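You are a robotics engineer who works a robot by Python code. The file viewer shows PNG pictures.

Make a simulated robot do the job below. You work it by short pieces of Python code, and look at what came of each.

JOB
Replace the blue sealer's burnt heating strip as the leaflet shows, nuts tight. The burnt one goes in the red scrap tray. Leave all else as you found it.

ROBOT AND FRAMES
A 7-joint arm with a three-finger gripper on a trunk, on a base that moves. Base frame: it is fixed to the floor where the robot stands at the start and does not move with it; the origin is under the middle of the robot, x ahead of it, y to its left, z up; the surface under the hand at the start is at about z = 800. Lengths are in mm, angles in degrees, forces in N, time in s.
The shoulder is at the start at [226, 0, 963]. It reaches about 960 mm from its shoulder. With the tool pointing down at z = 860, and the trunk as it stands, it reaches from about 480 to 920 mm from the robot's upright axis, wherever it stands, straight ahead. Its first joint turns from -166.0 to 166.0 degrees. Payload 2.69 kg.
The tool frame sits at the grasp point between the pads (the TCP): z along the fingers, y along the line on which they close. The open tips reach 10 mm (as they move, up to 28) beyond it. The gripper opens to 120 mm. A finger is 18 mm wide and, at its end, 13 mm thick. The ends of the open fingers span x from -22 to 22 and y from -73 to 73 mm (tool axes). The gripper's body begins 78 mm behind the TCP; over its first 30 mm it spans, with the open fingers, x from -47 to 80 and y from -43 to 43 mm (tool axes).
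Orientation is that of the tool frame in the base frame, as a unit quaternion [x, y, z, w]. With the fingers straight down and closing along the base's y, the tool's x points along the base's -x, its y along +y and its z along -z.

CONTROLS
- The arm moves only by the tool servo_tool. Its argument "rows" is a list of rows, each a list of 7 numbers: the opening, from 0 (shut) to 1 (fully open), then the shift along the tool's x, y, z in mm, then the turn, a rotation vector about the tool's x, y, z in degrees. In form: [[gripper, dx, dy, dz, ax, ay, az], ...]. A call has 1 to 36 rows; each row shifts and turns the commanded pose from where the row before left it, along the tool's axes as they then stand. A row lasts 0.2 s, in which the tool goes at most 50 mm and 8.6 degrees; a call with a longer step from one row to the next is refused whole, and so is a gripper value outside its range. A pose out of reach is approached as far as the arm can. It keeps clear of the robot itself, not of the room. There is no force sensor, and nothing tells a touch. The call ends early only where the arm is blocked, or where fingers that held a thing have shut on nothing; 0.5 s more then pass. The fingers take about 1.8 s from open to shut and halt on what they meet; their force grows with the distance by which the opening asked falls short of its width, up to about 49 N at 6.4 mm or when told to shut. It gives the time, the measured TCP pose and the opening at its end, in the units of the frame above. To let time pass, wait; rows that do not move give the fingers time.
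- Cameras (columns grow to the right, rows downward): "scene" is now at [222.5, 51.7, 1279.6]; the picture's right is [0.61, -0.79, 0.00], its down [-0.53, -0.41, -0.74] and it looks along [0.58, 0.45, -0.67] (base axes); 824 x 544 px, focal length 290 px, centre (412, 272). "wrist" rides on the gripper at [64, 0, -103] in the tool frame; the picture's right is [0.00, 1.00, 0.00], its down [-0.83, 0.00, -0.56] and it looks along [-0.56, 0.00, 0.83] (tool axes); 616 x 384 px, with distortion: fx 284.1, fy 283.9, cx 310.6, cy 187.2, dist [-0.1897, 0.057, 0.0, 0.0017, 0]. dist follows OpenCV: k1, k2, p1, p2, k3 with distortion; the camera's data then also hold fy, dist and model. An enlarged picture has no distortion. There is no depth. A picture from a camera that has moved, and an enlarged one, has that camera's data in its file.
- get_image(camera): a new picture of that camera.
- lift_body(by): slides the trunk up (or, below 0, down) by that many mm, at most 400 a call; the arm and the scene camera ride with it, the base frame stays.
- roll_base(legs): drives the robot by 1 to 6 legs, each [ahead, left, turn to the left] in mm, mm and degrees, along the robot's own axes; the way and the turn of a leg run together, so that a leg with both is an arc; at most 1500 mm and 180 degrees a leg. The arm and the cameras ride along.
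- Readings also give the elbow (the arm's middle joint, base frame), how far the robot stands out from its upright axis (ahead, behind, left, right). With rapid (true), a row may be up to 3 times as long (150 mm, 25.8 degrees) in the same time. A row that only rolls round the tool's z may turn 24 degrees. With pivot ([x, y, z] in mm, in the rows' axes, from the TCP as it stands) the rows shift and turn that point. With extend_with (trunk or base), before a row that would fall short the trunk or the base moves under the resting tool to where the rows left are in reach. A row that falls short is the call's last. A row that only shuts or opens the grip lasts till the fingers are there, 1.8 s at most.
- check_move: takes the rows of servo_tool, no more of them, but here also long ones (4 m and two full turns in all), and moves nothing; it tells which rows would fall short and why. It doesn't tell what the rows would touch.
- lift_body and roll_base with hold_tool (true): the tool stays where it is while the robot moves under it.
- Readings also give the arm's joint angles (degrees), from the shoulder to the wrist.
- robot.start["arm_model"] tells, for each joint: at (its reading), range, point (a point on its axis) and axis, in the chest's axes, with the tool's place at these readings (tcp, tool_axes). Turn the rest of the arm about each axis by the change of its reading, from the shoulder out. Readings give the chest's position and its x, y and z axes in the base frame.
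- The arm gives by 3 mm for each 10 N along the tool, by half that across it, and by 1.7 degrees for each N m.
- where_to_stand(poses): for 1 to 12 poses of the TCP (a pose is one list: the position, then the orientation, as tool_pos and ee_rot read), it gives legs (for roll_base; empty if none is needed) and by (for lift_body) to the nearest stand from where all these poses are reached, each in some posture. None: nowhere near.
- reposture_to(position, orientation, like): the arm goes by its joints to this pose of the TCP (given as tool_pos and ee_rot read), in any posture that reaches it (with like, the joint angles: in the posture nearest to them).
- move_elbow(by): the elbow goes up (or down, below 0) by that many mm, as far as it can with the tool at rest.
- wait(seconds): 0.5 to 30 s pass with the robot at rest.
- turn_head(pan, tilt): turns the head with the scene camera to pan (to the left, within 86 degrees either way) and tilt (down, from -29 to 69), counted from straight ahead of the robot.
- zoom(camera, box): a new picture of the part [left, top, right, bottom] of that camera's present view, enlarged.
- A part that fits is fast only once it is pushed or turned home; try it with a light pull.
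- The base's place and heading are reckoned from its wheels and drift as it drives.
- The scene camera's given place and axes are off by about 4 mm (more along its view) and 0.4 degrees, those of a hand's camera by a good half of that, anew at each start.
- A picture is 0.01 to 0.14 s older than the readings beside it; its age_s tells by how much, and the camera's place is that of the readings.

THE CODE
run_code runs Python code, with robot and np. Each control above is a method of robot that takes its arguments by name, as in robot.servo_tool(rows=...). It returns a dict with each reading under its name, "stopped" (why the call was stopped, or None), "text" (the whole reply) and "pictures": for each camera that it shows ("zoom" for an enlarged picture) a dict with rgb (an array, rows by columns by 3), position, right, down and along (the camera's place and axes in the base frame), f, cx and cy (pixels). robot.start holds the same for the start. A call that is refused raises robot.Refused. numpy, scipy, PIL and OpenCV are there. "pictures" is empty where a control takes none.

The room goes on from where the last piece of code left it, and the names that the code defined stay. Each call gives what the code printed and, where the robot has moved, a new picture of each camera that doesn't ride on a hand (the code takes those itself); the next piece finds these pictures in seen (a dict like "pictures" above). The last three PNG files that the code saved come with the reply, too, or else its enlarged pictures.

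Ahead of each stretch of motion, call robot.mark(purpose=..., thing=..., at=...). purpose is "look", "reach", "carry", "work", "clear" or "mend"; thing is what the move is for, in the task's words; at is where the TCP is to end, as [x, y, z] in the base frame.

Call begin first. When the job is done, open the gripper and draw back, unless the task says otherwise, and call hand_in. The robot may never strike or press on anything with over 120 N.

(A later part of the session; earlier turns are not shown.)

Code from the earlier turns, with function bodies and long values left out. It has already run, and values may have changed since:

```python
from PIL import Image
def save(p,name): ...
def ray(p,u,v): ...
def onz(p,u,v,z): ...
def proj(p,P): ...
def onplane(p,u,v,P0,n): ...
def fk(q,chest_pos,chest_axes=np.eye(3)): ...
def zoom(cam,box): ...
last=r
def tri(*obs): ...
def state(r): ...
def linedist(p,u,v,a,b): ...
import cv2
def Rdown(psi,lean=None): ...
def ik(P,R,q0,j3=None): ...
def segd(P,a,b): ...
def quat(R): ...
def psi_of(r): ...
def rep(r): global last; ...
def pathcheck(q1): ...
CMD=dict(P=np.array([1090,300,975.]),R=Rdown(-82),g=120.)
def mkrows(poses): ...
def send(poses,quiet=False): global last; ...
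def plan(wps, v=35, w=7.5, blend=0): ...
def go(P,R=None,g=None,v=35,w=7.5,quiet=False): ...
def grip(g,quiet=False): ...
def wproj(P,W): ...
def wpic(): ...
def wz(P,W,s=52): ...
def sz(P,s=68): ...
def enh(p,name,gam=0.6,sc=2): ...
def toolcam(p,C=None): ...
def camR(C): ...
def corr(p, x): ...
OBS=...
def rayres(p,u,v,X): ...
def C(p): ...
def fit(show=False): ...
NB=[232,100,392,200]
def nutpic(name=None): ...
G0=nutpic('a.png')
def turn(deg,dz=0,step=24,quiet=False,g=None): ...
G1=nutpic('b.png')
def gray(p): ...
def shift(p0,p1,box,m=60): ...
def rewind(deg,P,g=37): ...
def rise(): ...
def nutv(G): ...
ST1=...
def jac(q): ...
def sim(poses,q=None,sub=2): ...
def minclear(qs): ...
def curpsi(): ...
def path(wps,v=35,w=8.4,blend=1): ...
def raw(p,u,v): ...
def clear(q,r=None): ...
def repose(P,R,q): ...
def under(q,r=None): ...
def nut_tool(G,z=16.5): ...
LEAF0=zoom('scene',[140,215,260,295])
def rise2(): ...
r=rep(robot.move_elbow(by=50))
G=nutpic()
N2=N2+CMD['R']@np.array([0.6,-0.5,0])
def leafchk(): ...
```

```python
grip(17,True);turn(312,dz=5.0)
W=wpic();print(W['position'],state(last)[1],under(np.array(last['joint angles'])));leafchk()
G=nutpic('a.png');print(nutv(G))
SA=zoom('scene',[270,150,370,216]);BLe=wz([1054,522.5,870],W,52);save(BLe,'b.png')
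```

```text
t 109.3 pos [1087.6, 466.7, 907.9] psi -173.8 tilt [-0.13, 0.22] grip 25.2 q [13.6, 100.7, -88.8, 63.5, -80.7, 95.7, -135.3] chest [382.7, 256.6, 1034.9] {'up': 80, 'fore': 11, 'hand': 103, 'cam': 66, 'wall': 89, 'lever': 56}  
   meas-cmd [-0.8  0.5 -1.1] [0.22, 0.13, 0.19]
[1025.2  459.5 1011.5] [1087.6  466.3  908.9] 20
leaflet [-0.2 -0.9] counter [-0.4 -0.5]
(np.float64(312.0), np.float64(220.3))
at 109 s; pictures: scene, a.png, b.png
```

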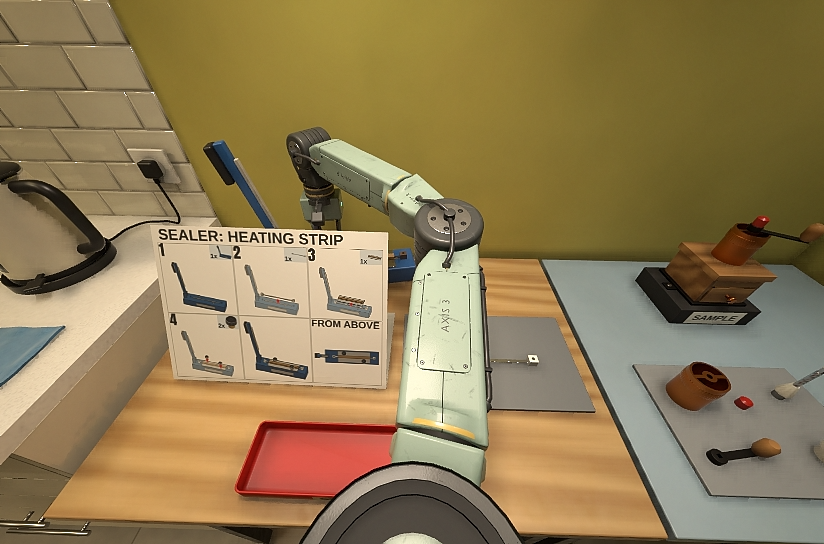

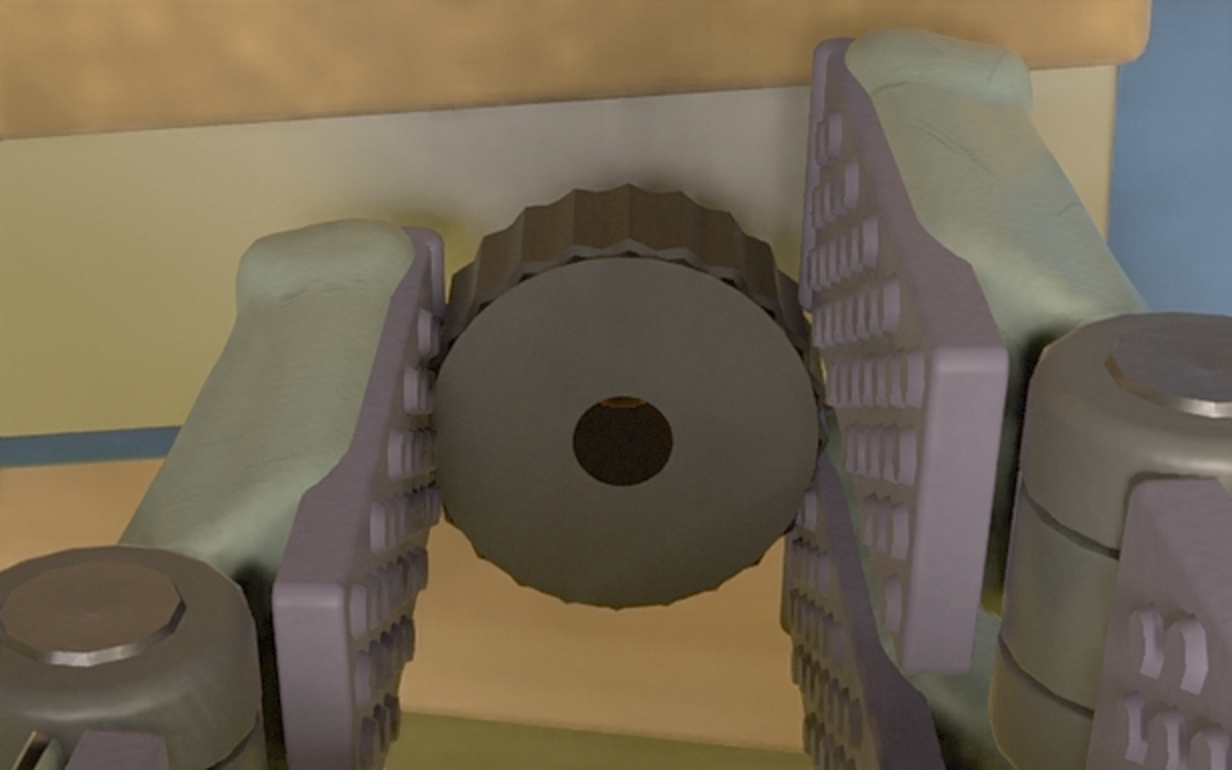

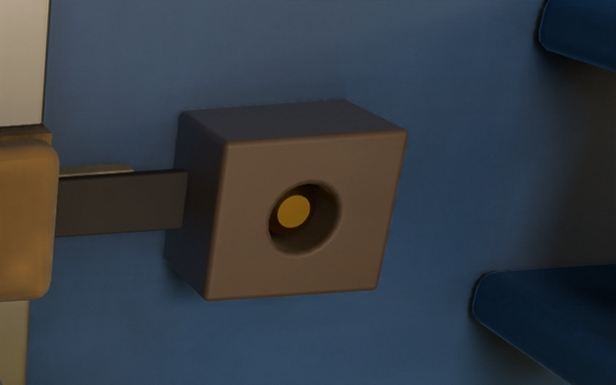

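```python
OBS['blkL'].append((BLe,305,217.5))
PK2=np.array([1015,118.])
robot.mark(purpose='carry',thing='far nut',at=[1015,118,841])
NUT2_FREE=dict(P=CMD['P'].copy(),R=CMD['R'].copy(),tp=last['tool_pos'])
r=go(CMD['P']+[0,0,5])
if r['tool_pos'][2]>911:
    go(CMD['P']+[0,0,28],v=15)
    W=wpic();ST2=wz([1088,466.5,868],W,70);enh(ST2,'b.png');NUT2_UP=dict(P=CMD['P'].copy(),R=CMD['R'].copy(),tp=last['tool_pos']);W2up=W
    po=path([([1060,230,940],190,None,45),([1025,135,900],195,None),([PK2[0],PK2[1],860],195,None),([PK2[0],PK2[1],846],None,None,8)])
    qs=sim(po);print(len(po),qs[-1],minclear(qs))
    if min(minclear(qs).values())>20:
        send(po);SP1=sz([1010,120,820],40)
        go([PK2[0],PK2[1],840.3]);SP2=sz([1010,120,820],40);save(SP2,'a.png')
        s,sc=shift(SP1,SP2,(330,140,420,320));e=proj(SP1,[1000,130,839])-proj(SP1,[1000,130,840]);print(s,sc,'descended',s[1]/e[1])
```

```text
t 109.7 pos [1088.5, 465.1, 912.3] psi -173.9 tilt [-0.24, 0.22] grip 25.2 q [13.4, 101.0, -88.6, 62.9, -80.4, 96.1, -135.5] chest [382.5, 256.7, 1034.9] {'up': 80, 'fore': 14, 'hand': 104, 'cam': 65, 'wall': 89, 'lever': 56}  
   meas-cmd [ 0.1 -1.1 -1.7] [0.22, 0.24, 0.07]
t 110.6 pos [1088.1, 467.0, 940.9] psi -174.0 tilt [-0.01, 0.23] grip 25.2 q [12.7, 103.2, -87.6, 61.1, -79.4, 98.3, -136.1] chest [382.7, 256.7, 1034.8] {'up': 84, 'fore': 32, 'hand': 104, 'cam': 64, 'wall': 89, 'lever': 59}  
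   meas-cmd [-0.3  0.8 -1.1] [0.23, 0.01, -0.04]
14 [  61.    94.6  -87.7   91.7  -85.3   92.1 -163.8] {'up': 113, 'fore': 39, 'hand': 89, 'cam': 51, 'wall': 93, 'lever': 95}
t 113.7 pos [1014.1, 117.9, 844.3] psi -165.2 tilt [0.01, -0.11] grip 25.2 q [61.1, 94.5, -87.8, 92.0, -85.4, 92.0, -163.5] chest [382.7, 256.6, 1034.9] {'up': 289, 'fore': 158, 'hand': 150, 'cam': 182, 'wall': 163, 'lever': 391}  
   meas-cmd [-0.9 -0.1 -1.7] [-0.11, -0.01, -0.18]
t 114.2 pos [1014.3, 118.9, 843.2] psi -165.2 tilt [0.13, -0.1] grip 25.2 q [61.1, 94.3, -88.0, 92.0, -85.7, 91.8, -163.5] chest [382.3, 256.6, 1035.1] {'up': 290, 'fore': 158, 'hand': 150, 'cam': 182, 'wall': 163, 'lever': 391}  
   meas-cmd [-0.7  0.9  2.9] [-0.1, -0.13, -0.18]
[-2.   7.6] 0.98 descended 2.6098134176671794
at 114 s; pictures: scene, b.png, a.png
```

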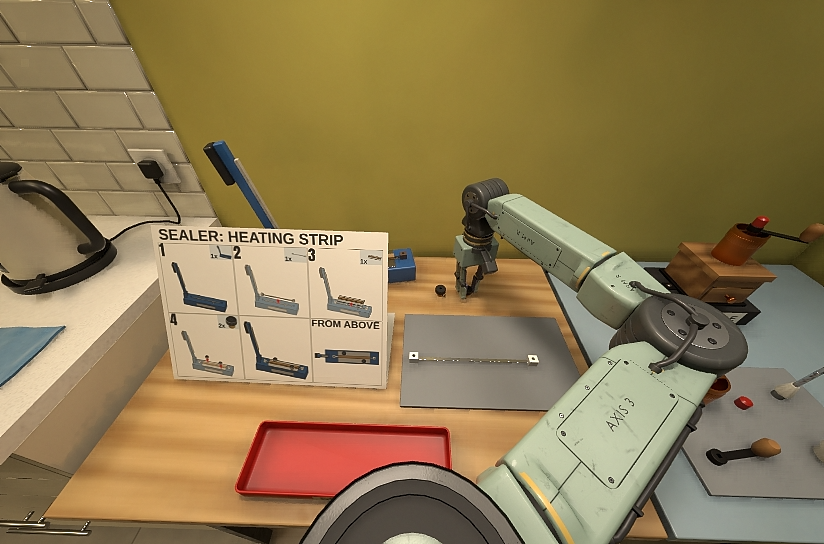

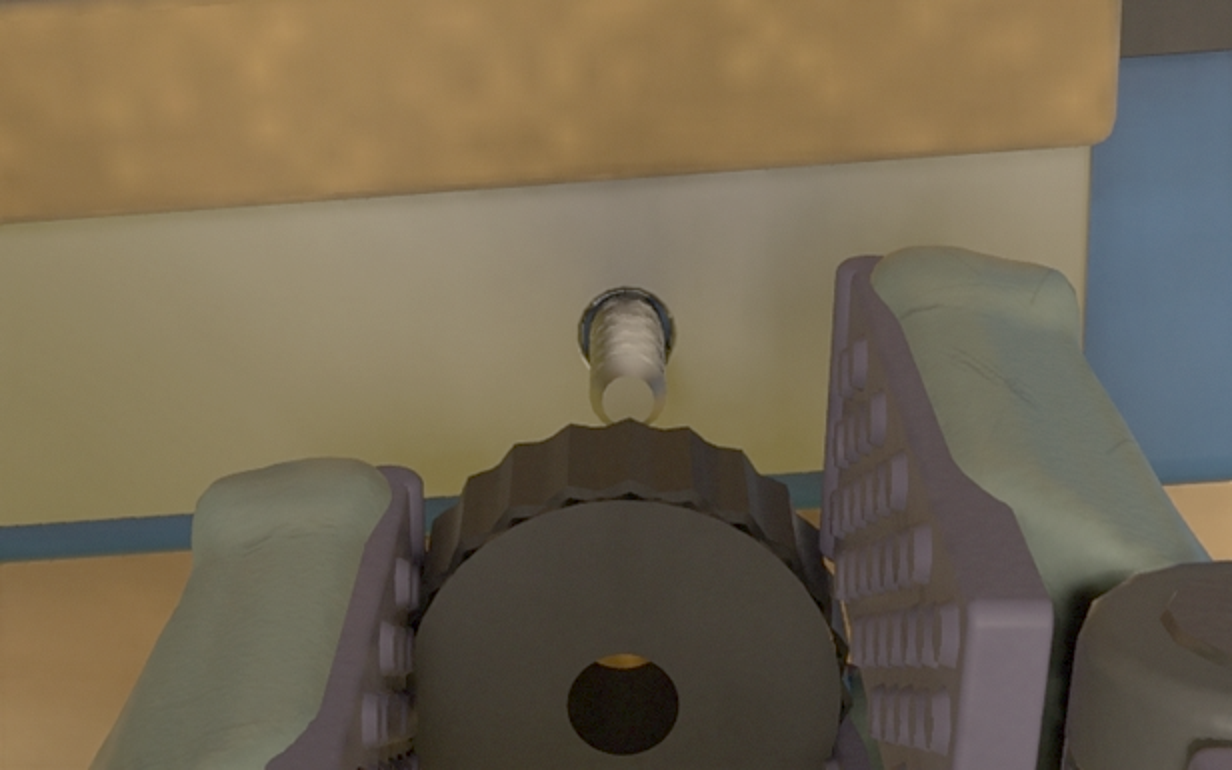

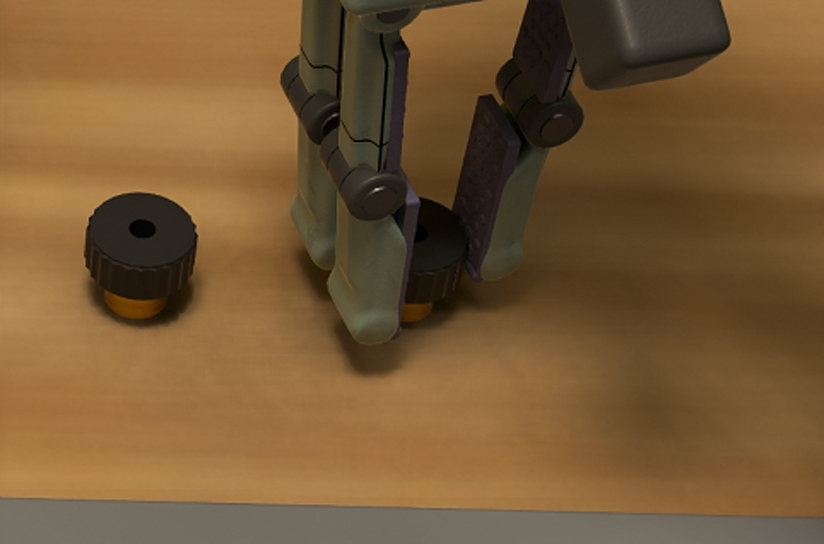

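```python
PARK2=dict(P=CMD['P'].copy(),R=CMD['R'].copy(),tp=last['tool_pos'])
OBS['nut1']+=[(G0,312,217.3),(G1,312.3,216.3)]
XC=fit()
print('studs',onz(C(ST1),321.5,198.5,872),onz(C(ST2),314,201,872))
robot.mark(purpose='clear',thing='far nut',at=[1055,170,955])
send([(CMD['P']+[0,0,1],CMD['R'],CMD['g']),(CMD['P']+[0,0,1],CMD['R'],38)],True);print(nutv(nutpic()))
send(path([([PK2[0],PK2[1],880],None,None,25),([1055,170,955],186,32)]))
PSI=-79.5
P=np.array([1078,395,965.]);R=Rdown(PSI)
qv,e=ik(P,R,np.array([15,120,-115,60,-50,80,125.]),-113);print(qv,e,pathcheck(qv))
```

```text
[-0.21, 1.65, -3.65, -0.15, -0.14, -0.34, 28.0, -17.16, 9.25, 13.09, 20.16, 23.37, 8.93] cost 35.549778142198726
blkR [1098.6  283.4  871.4]
nut1 [1064.7  340.1  883.1]
nut2 [1087.9  466.8  881.9]
blkL [1054.3  525.   869.7]
studs [1064.   340.7  872. ] [1088.1  466.6  872. ]
(np.float64(311.0), np.float64(226.3))
t 116.3 pos [1052.2, 169.8, 954.1] psi -174.2 tilt [-0.23, -0.01] grip 31.3 q [50.1, 103.3, -82.4, 79.7, -78.0, 99.9, -154.1] chest [382.7, 256.7, 1034.8] {'up': 272, 'fore': 163, 'hand': 130, 'cam': 123, 'wall': 124, 'lever': 346}  
   meas-cmd [-2.8 -0.2 -0.9] [-0.01, 0.23, -0.16]
[  20.1  122.9 -113.    69.1  -51.    83.5  119.7] 1.577057329241868e-05 ({'up': 188, 'fore': 94, 'hand': 96, 'cam': 71, 'wall': 63, 'lever': 127}, 1078, 946)
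at 116 s; pictures: scene, 216_zoom.png
```

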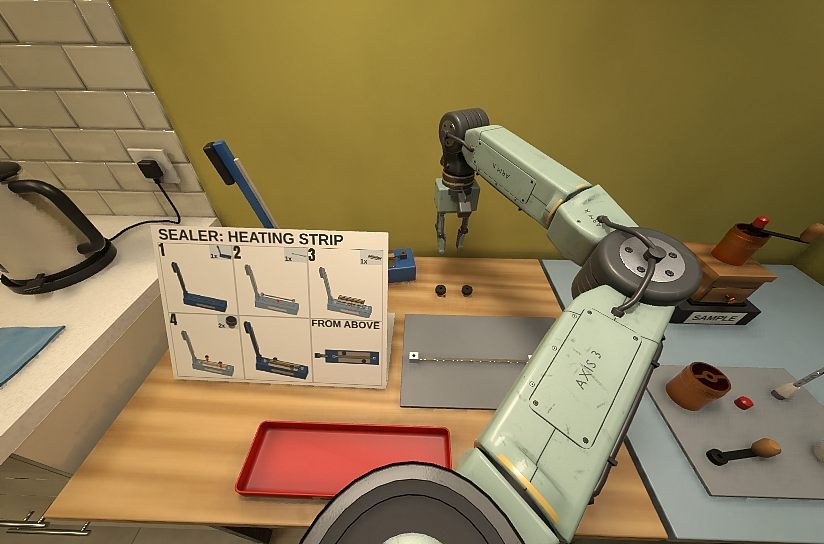

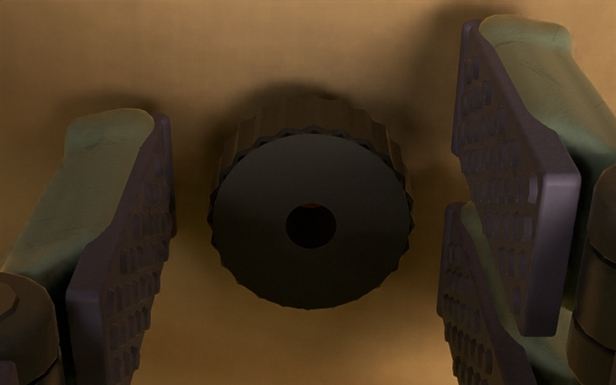

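```python
PSI=-79.6;R=Rdown(PSI);CEN=np.array([1076.3,403.9,0]);ex=R[:,0];ey=R[:,1]
P=CEN+ex*10+[0,0,945]
qv,e=ik(P,R,np.array([15,120,-115,60,-50,80,125.]),-113);print(qv,e,pathcheck(qv))
robot.mark(purpose='reach',thing='cover',at=[1078,394,887])
repose(P,R,qv)
W=wpic();enh(W,'a.png',0.8);CV0=zoom('wrist',[220,0,400,112]);enh(CV0,'b.png');CV1=zoom('wrist',[232,160,392,260]);enh(CV1,'c.png');Wc0=W
```

```text
[  20.6  121.4 -113.    70.8  -52.5   81.8  120.7] 1.8969054536216662e-05 ({'up': 182, 'fore': 85, 'hand': 96, 'cam': 71, 'wall': 63, 'lever': 126}, 1078, 937)
t 122.0 pos [1077.7, 393.7, 944.5] psi -79.7 tilt [-0.25, 0.06] grip 31.3 q [20.6, 121.3, -112.9, 70.6, -52.5, 82.1, 120.6] chest [382.6, 256.6, 1035.4] {'up': 182, 'fore': 90, 'hand': 96, 'cam': 134, 'wall': 100, 'lever': 126}
at 122 s; pictures: scene, a.png, b.png, c.png
```

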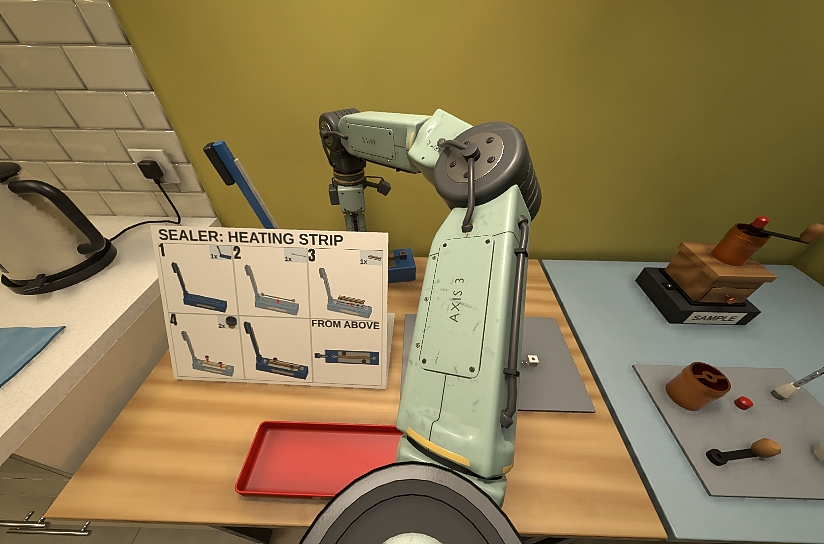

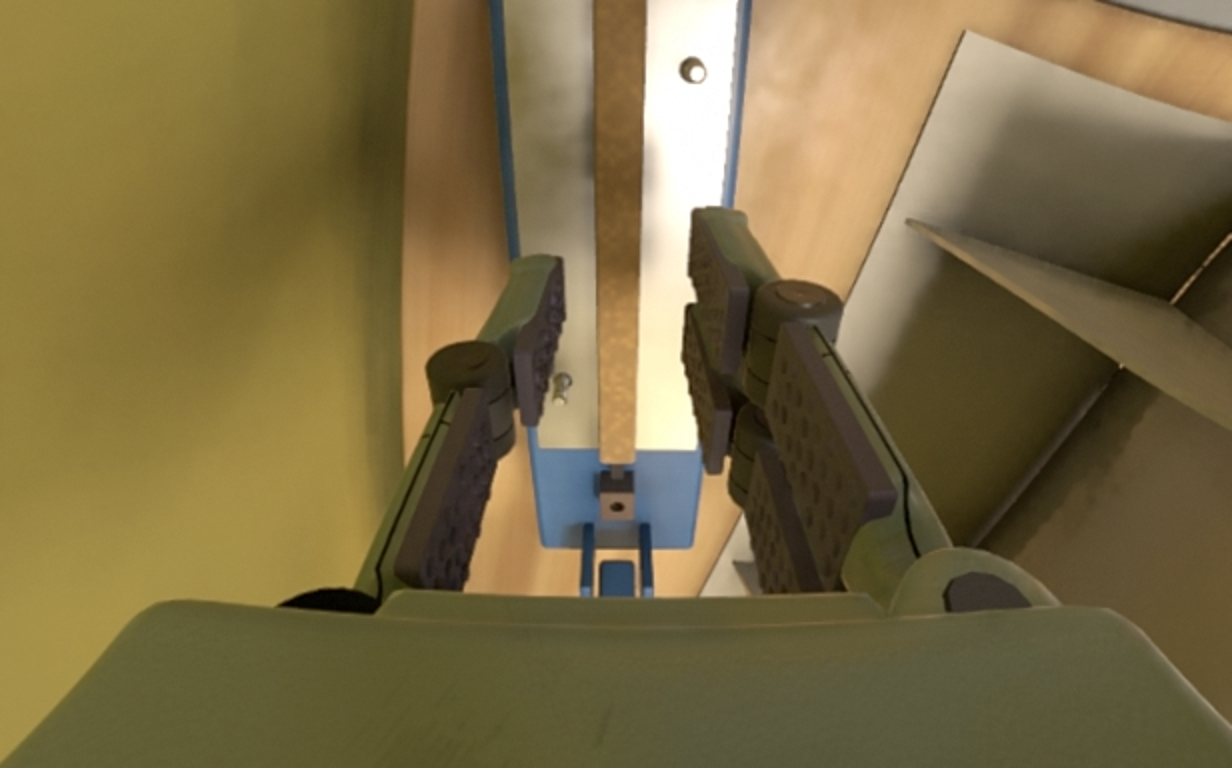

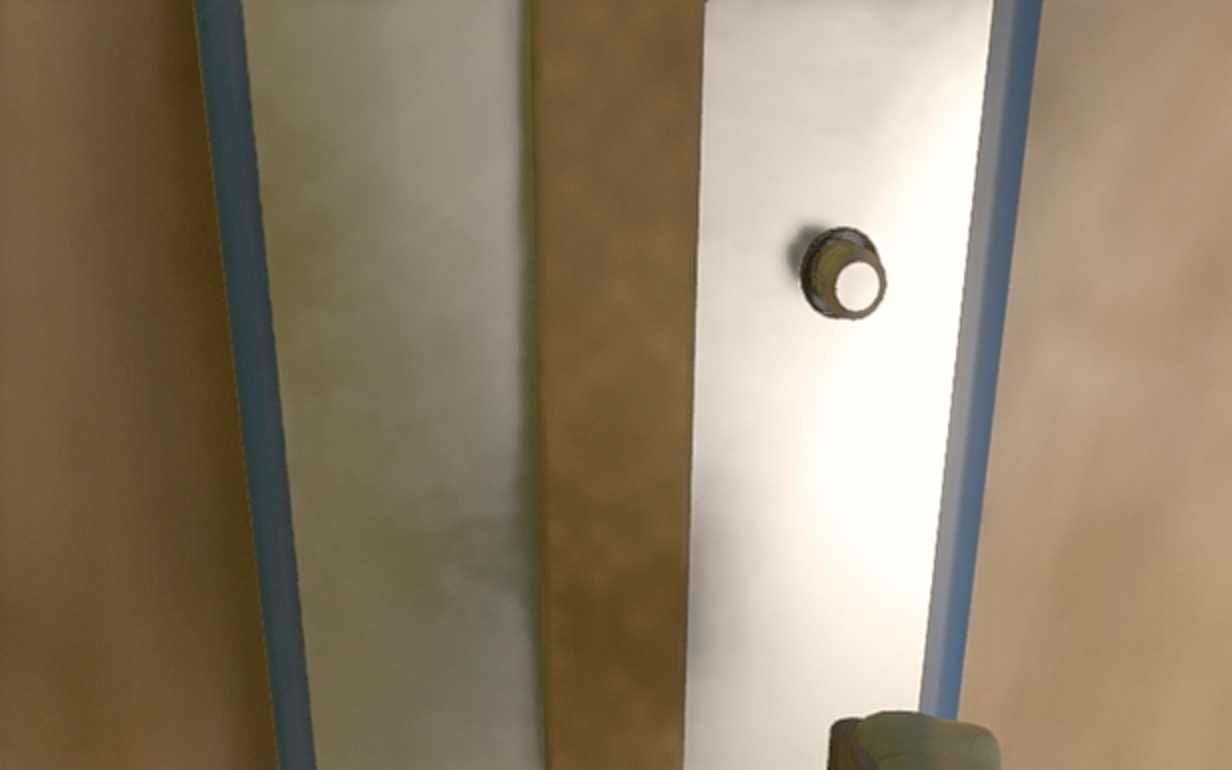

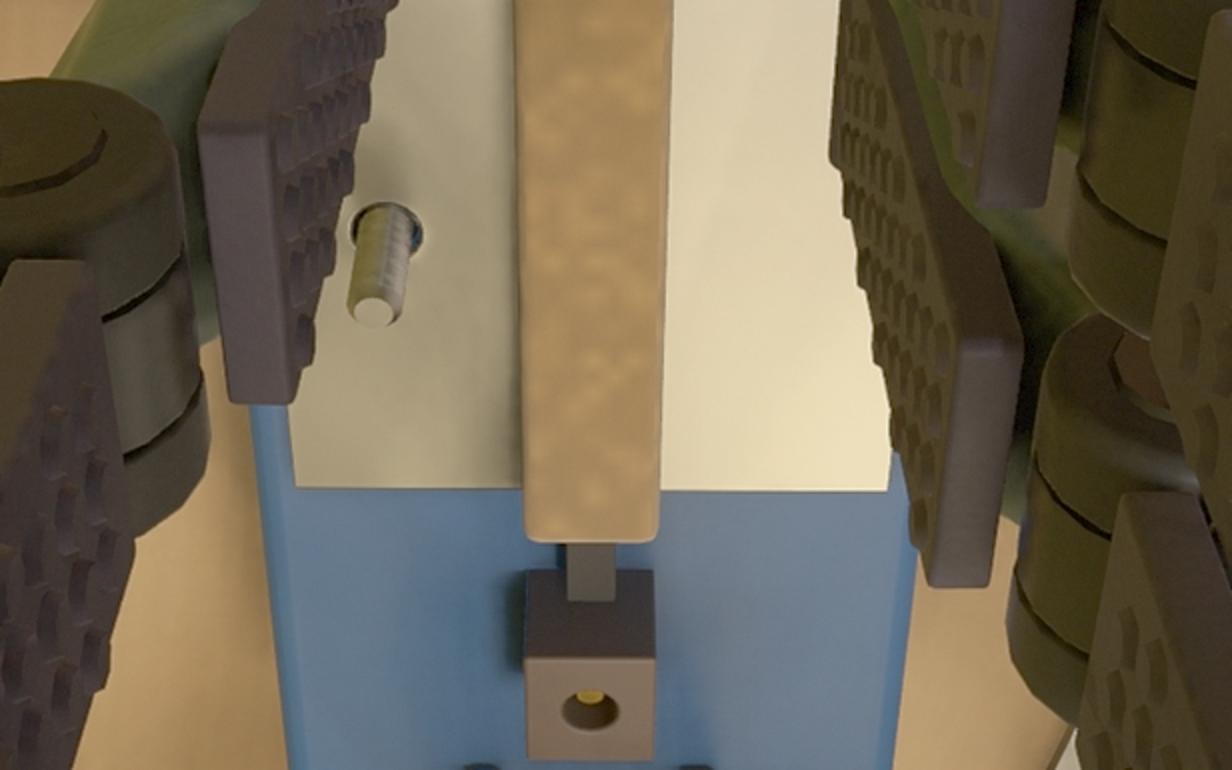

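```python
def tl(p,u,v,z): return onplane(C(toolcam(p)),u,v,[0,0,z],[0,0,1])
with np.printoptions(precision=2):
    for p,u,v in [(CV0,619.5,20),(CV0,615.5,700),(CV1,593.5,30),(CV1,592,530)]: print(tl(p,u/2,v/2,79))
    print('studs',tl(CV0,858/2,287/2,73),tl(CV1,373/2,312/2,73),'blk',tl(CV1,590/2,710/2,75))
print(tri((C(CV0),429,143.5),(C(ST1),321.5,198.5)),tri((C(CV1),186.5,156),(C(ST2),314,201)))
CG=np.array([P[0],P[1],887.])
po=path([(CG+[0,0,15],None,27,25),(CG,None,26,10)]);qs=sim(po);print(minclear(qs))
send(po)
W=wpic();enh(W,'a.png',0.8);G=nutpic('b.png')
```

```text
[70.51 -1.51 79.  ]
[ 8.57 -1.8  79.  ]
[-39.54  -2.04  79.  ]
[-106.7    -2.19   79.  ]
studs [49.76 21.32 73.  ] [-70.38 -25.28  73.  ] blk [-132.76   -2.4    75.  ]
(array([1064.3,  340.8,  871.1]), [0.1, 0.1]) (array([1087.9,  466.7,  873.6]), [0.4, 0.4])
{'up': 166, 'fore': 50, 'hand': 96, 'cam': 134, 'wall': 99, 'lever': 120}
t 123.3 pos [1079.3, 393.5, 885.8] psi -79.6 tilt [-0.25, 0.06] grip 27.3 q [23.4, 110.9, -104.8, 73.8, -65.4, 82.6, 125.9] chest [382.6, 256.6, 1035.3] {'up': 155, 'fore': 38, 'hand': 97, 'cam': 139, 'wall': 99, 'lever': 120}  
   meas-cmd [ 1.2 -0.6 -1.2] [0.06, 0.25, -0.01]
at 123 s; pictures: scene, a.png, b.png
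```

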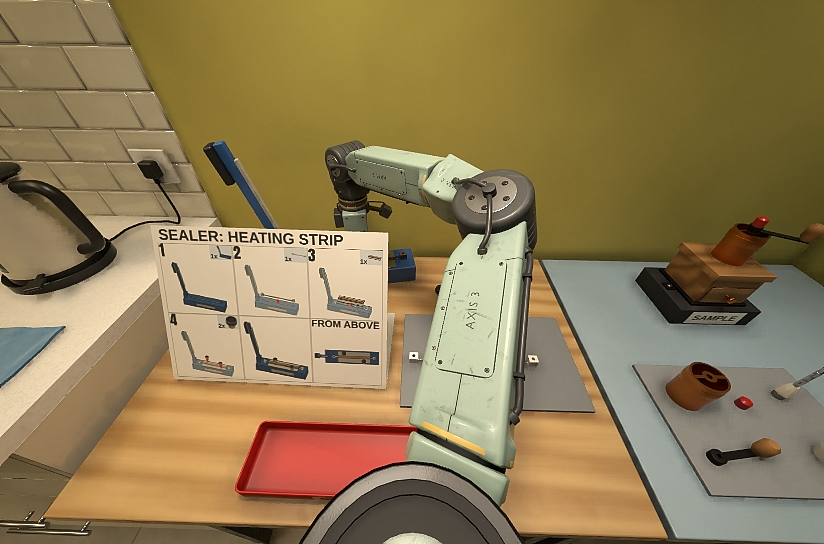

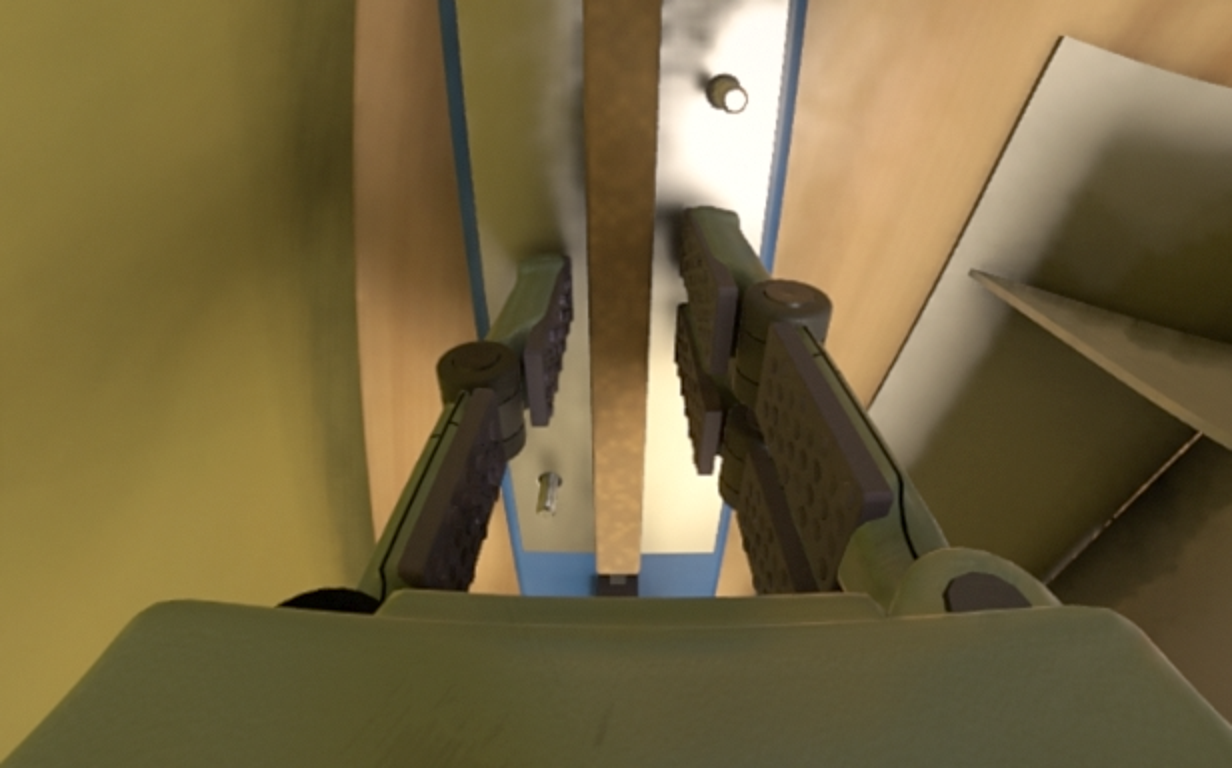

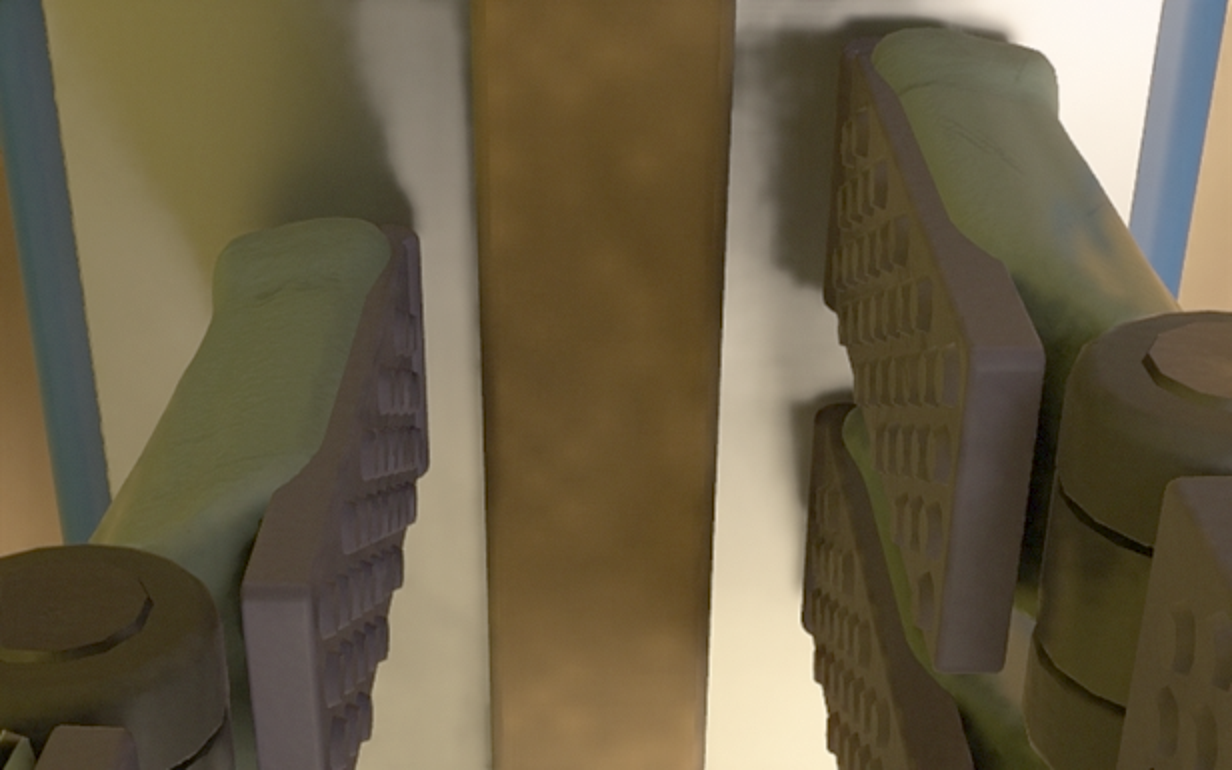

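```python
CG=CMD['P']+ey*(-1.1)
send([(CG,R,21),(CG,R,0)])
NEAR=[300,5,420,80];FAR=[250,222,370,297];SEB=[375,235,435,285]
def refs(): return dict(near=zoom('wrist',NEAR),far=zoom('wrist',FAR),mid=zoom('wrist',NB),sc=zoom('scene',SEB),W=wpic(),P=CMD['P'].copy(),R=CMD['R'].copy(),tp=np.array(last['tool_pos']))
def montage(D,name,gam=0.75):
    f=lambda p:(255*(cv2.resize(p['rgb'],(616,384))/255.)**gam).astype(np.uint8)
    Image.fromarray(np.vstack([np.hstack([f(D['near']),f(D['far'])]),np.hstack([f(D['W']),f(D['sc'])])])).save(name)
CR0=refs();montage(CR0,'a.png')
robot.mark(purpose='carry',thing='cover',at=[1100,100,832])
go(CG+[0,0,21],v=7)
CR1=refs();montage(CR1,'b.png')
```

```text
t 124.3 pos [1079.4, 393.2, 887.0] psi -79.6 tilt [-0.25, 0.06] grip 15.8 q [23.3, 111.0, -104.8, 73.5, -65.3, 82.7, 125.7] chest [382.6, 256.6, 1035.3] {'up': 155, 'fore': 40, 'hand': 98, 'cam': 140, 'wall': 97, 'lever': 121}  
   meas-cmd [ 0.2 -1.1  0. ] [0.06, 0.25, -0.01]
t 125.4 pos [1079.1, 396.0, 908.5] psi -79.7 tilt [-0.25, 0.06] grip 15.8 q [23.3, 111.2, -102.0, 72.3, -65.9, 85.8, 125.8] chest [382.8, 256.6, 1034.7] {'up': 156, 'fore': 50, 'hand': 98, 'cam': 136, 'wall': 98, 'lever': 122}  
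   meas-cmd [-0.1  1.7  0.5] [0.06, 0.25, -0.1]
at 125 s; pictures: scene, a.png, b.png
```

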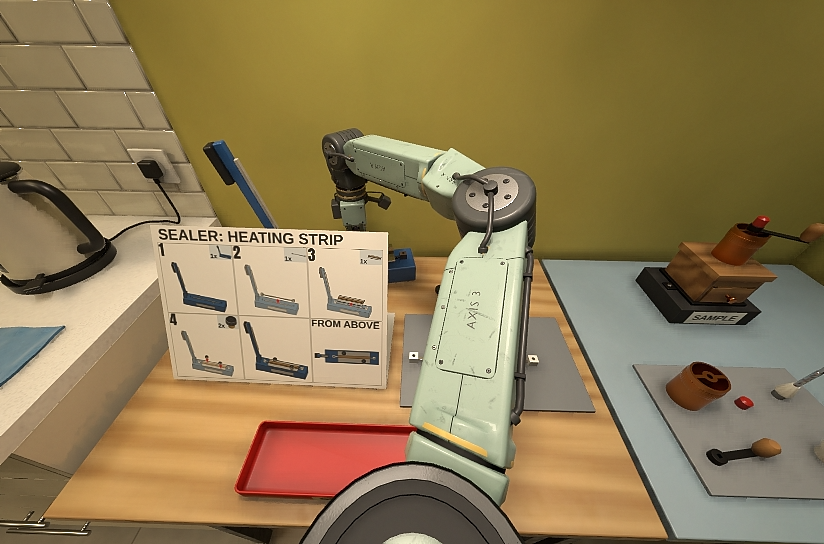

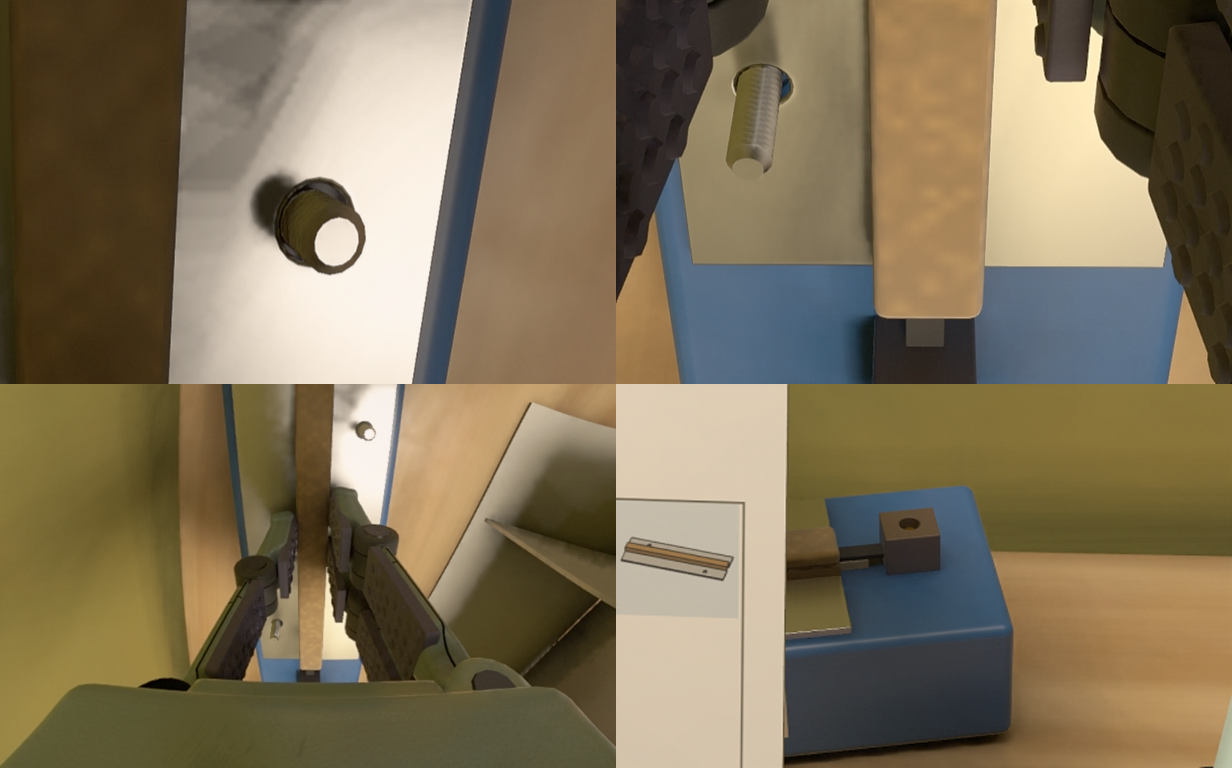

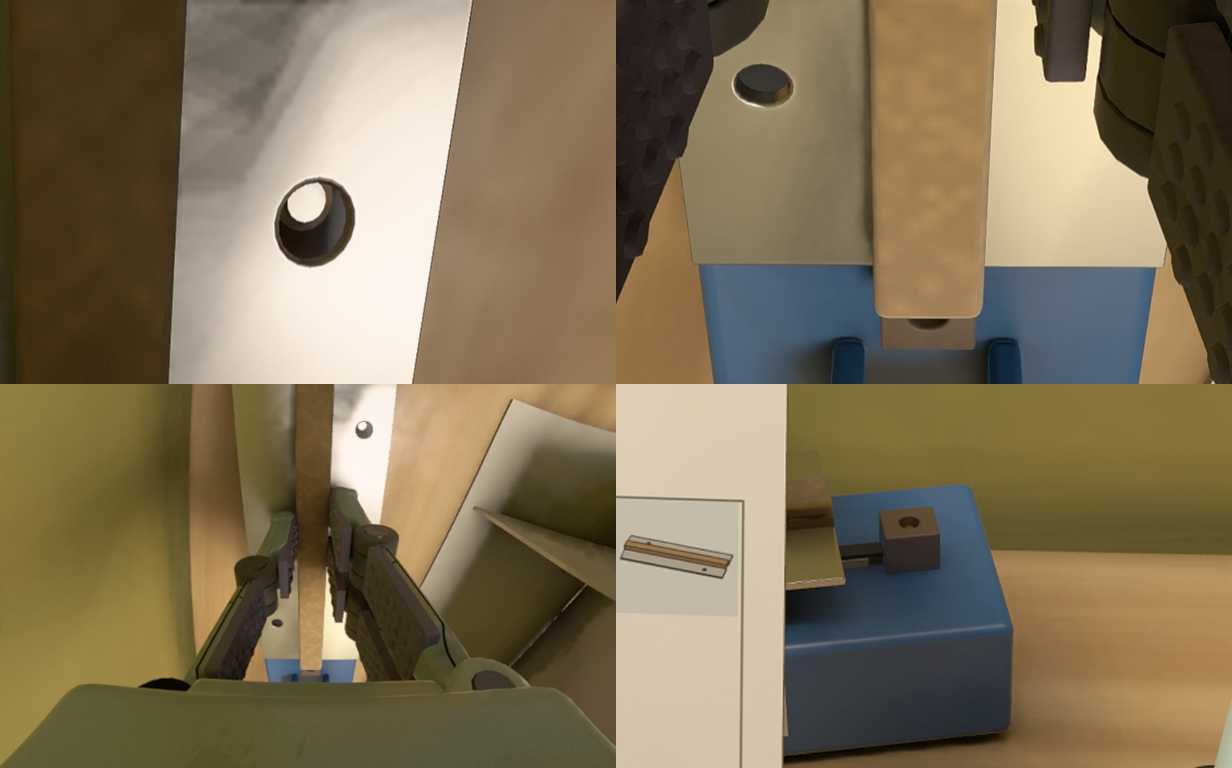

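```python
PKC=np.array([1098,95.])
po=path([(CG+[0,0,45],None,None,25),([1098,130,925],-88,None,42),([PKC[0],PKC[1],880],-90,None,28),([PKC[0],PKC[1],848],None,None,20),([PKC[0],PKC[1],836],None,None,8)])
qs=sim(po);print(len(po),qs[-1],minclear(qs))
send(po);SP1=sz([1098,95,820],60)
go([PKC[0],PKC[1],831]);SP2=sz([1098,95,820],60);save(SP2,'a.png')
W=wpic();save(W,'b.png');print(W['position'])
```

```text
15 [  47.6  104.4 -106.    67.7  -70.4   81.2  107. ] {'up': 165, 'fore': 63, 'hand': 98, 'cam': 135, 'wall': 79, 'lever': 133}
t 129.0 pos [1096.1, 95.7, 836.2] psi -89.8 tilt [-0.08, -0.24] grip 15.8 q [48.1, 102.7, -103.1, 68.0, -73.5, 83.2, 107.6] chest [382.7, 256.6, 1034.8] {'up': 261, 'fore': 193, 'hand': 214, 'cam': 303, 'wall': 80, 'lever': 416}  
   meas-cmd [-1.9  0.7  0.2] [-0.24, 0.08, 0.16]
t 129.7 pos [1097.1, 95.1, 832.8] psi -90.0 tilt [0.0, -0.0] grip 15.8 q [48.0, 102.3, -103.1, 67.8, -73.4, 82.9, 107.5] chest [382.5, 256.6, 1034.9] {'up': 260, 'fore': 193, 'hand': 215, 'cam': 304, 'wall': 80, 'lever': 415}  
   meas-cmd [-0.9  0.1  1.8] [0.0, 0.0, 0.0]
[1096.9   31.2  936.6]
at 130 s; pictures: scene, a.png, b.png
```

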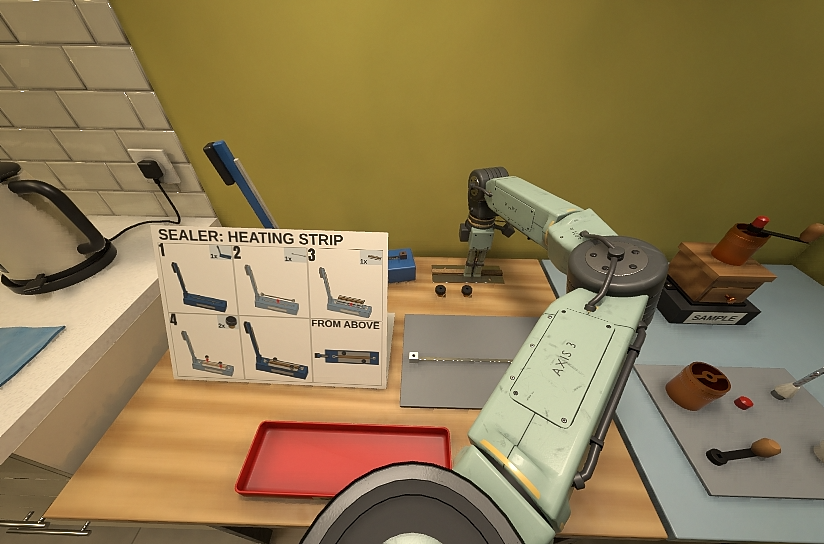

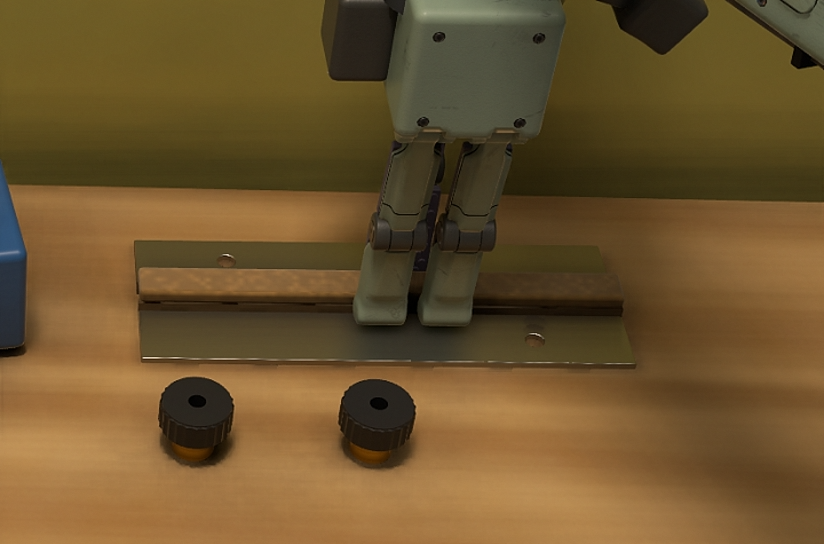

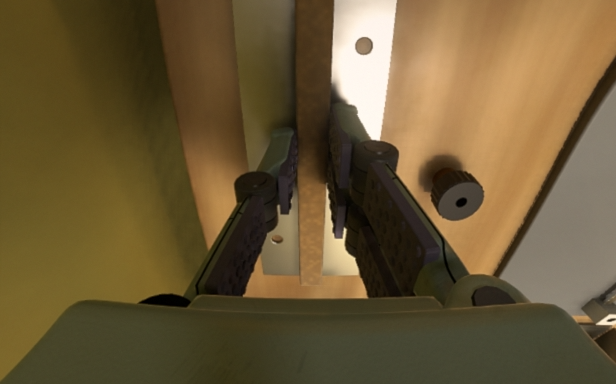

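```python
robot.mark(purpose='clear',thing='cover',at=[1098,110,900])
send([(CMD['P']+[0,0,1.5],CMD['R'],0),(CMD['P']+[0,0,1.5],CMD['R'],27)])
PARKC=dict(P=CMD['P'].copy(),R=CMD['R'].copy(),tp=last['tool_pos']);CRP=refs()
SG=CEN-ex*22+ey*(-0.8)
robot.mark(purpose='reach',thing='burnt heating strip',at=[1073,425.5,884])
po=path([([1098,97,880],None,None,25),([1095,190,935],-87,None,40),(SG+[0,0,935]+ex*30,PSI,24,45),(SG+[0,0,915],PSI,22,20)])
qs=sim(po+[(SG+[0,0,883],R,0)]);print(len(po),qs[-1],minclear(qs),under(qs[-1]))
if min(minclear(qs[:-1]).values())>25:
    send(po);SR_a=refs();montage(SR_a,'a.png');enh(SR_a['mid'],'b.png');save(SR_a['sc'],'c.png')
```

```text
t 130.4 pos [1097.1, 95.1, 832.7] psi -90.0 tilt [0.0, -0.0] grip 26.9 q [48.1, 102.4, -103.1, 67.8, -73.4, 82.9, 107.6] chest [382.6, 256.6, 1034.8] {'up': 261, 'fore': 194, 'hand': 216, 'cam': 304, 'wall': 80, 'lever': 416}  
   meas-cmd [-0.9  0.1  0.2] [0.0, 0.0, 0.0]
12 [  20.7  107.5 -100.8   73.3  -70.1   85.1  130. ] {'up': 132, 'fore': 24, 'hand': 90, 'cam': 128, 'wall': 79, 'lever': 87} 32
t 133.4 pos [1073.8, 425.2, 916.4] psi -79.6 tilt [0.25, -0.06] grip 21.3 q [20.5, 110.3, -99.5, 72.1, -68.1, 87.5, 129.4] chest [382.6, 256.6, 1034.9] {'up': 140, 'fore': 48, 'hand': 88, 'cam': 126, 'wall': 104, 'lever': 90}  
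   meas-cmd [ 0.7 -0.5  1.4] [-0.06, -0.25, -0.01]
at 133 s; pictures: scene, a.png, b.png, c.png
```

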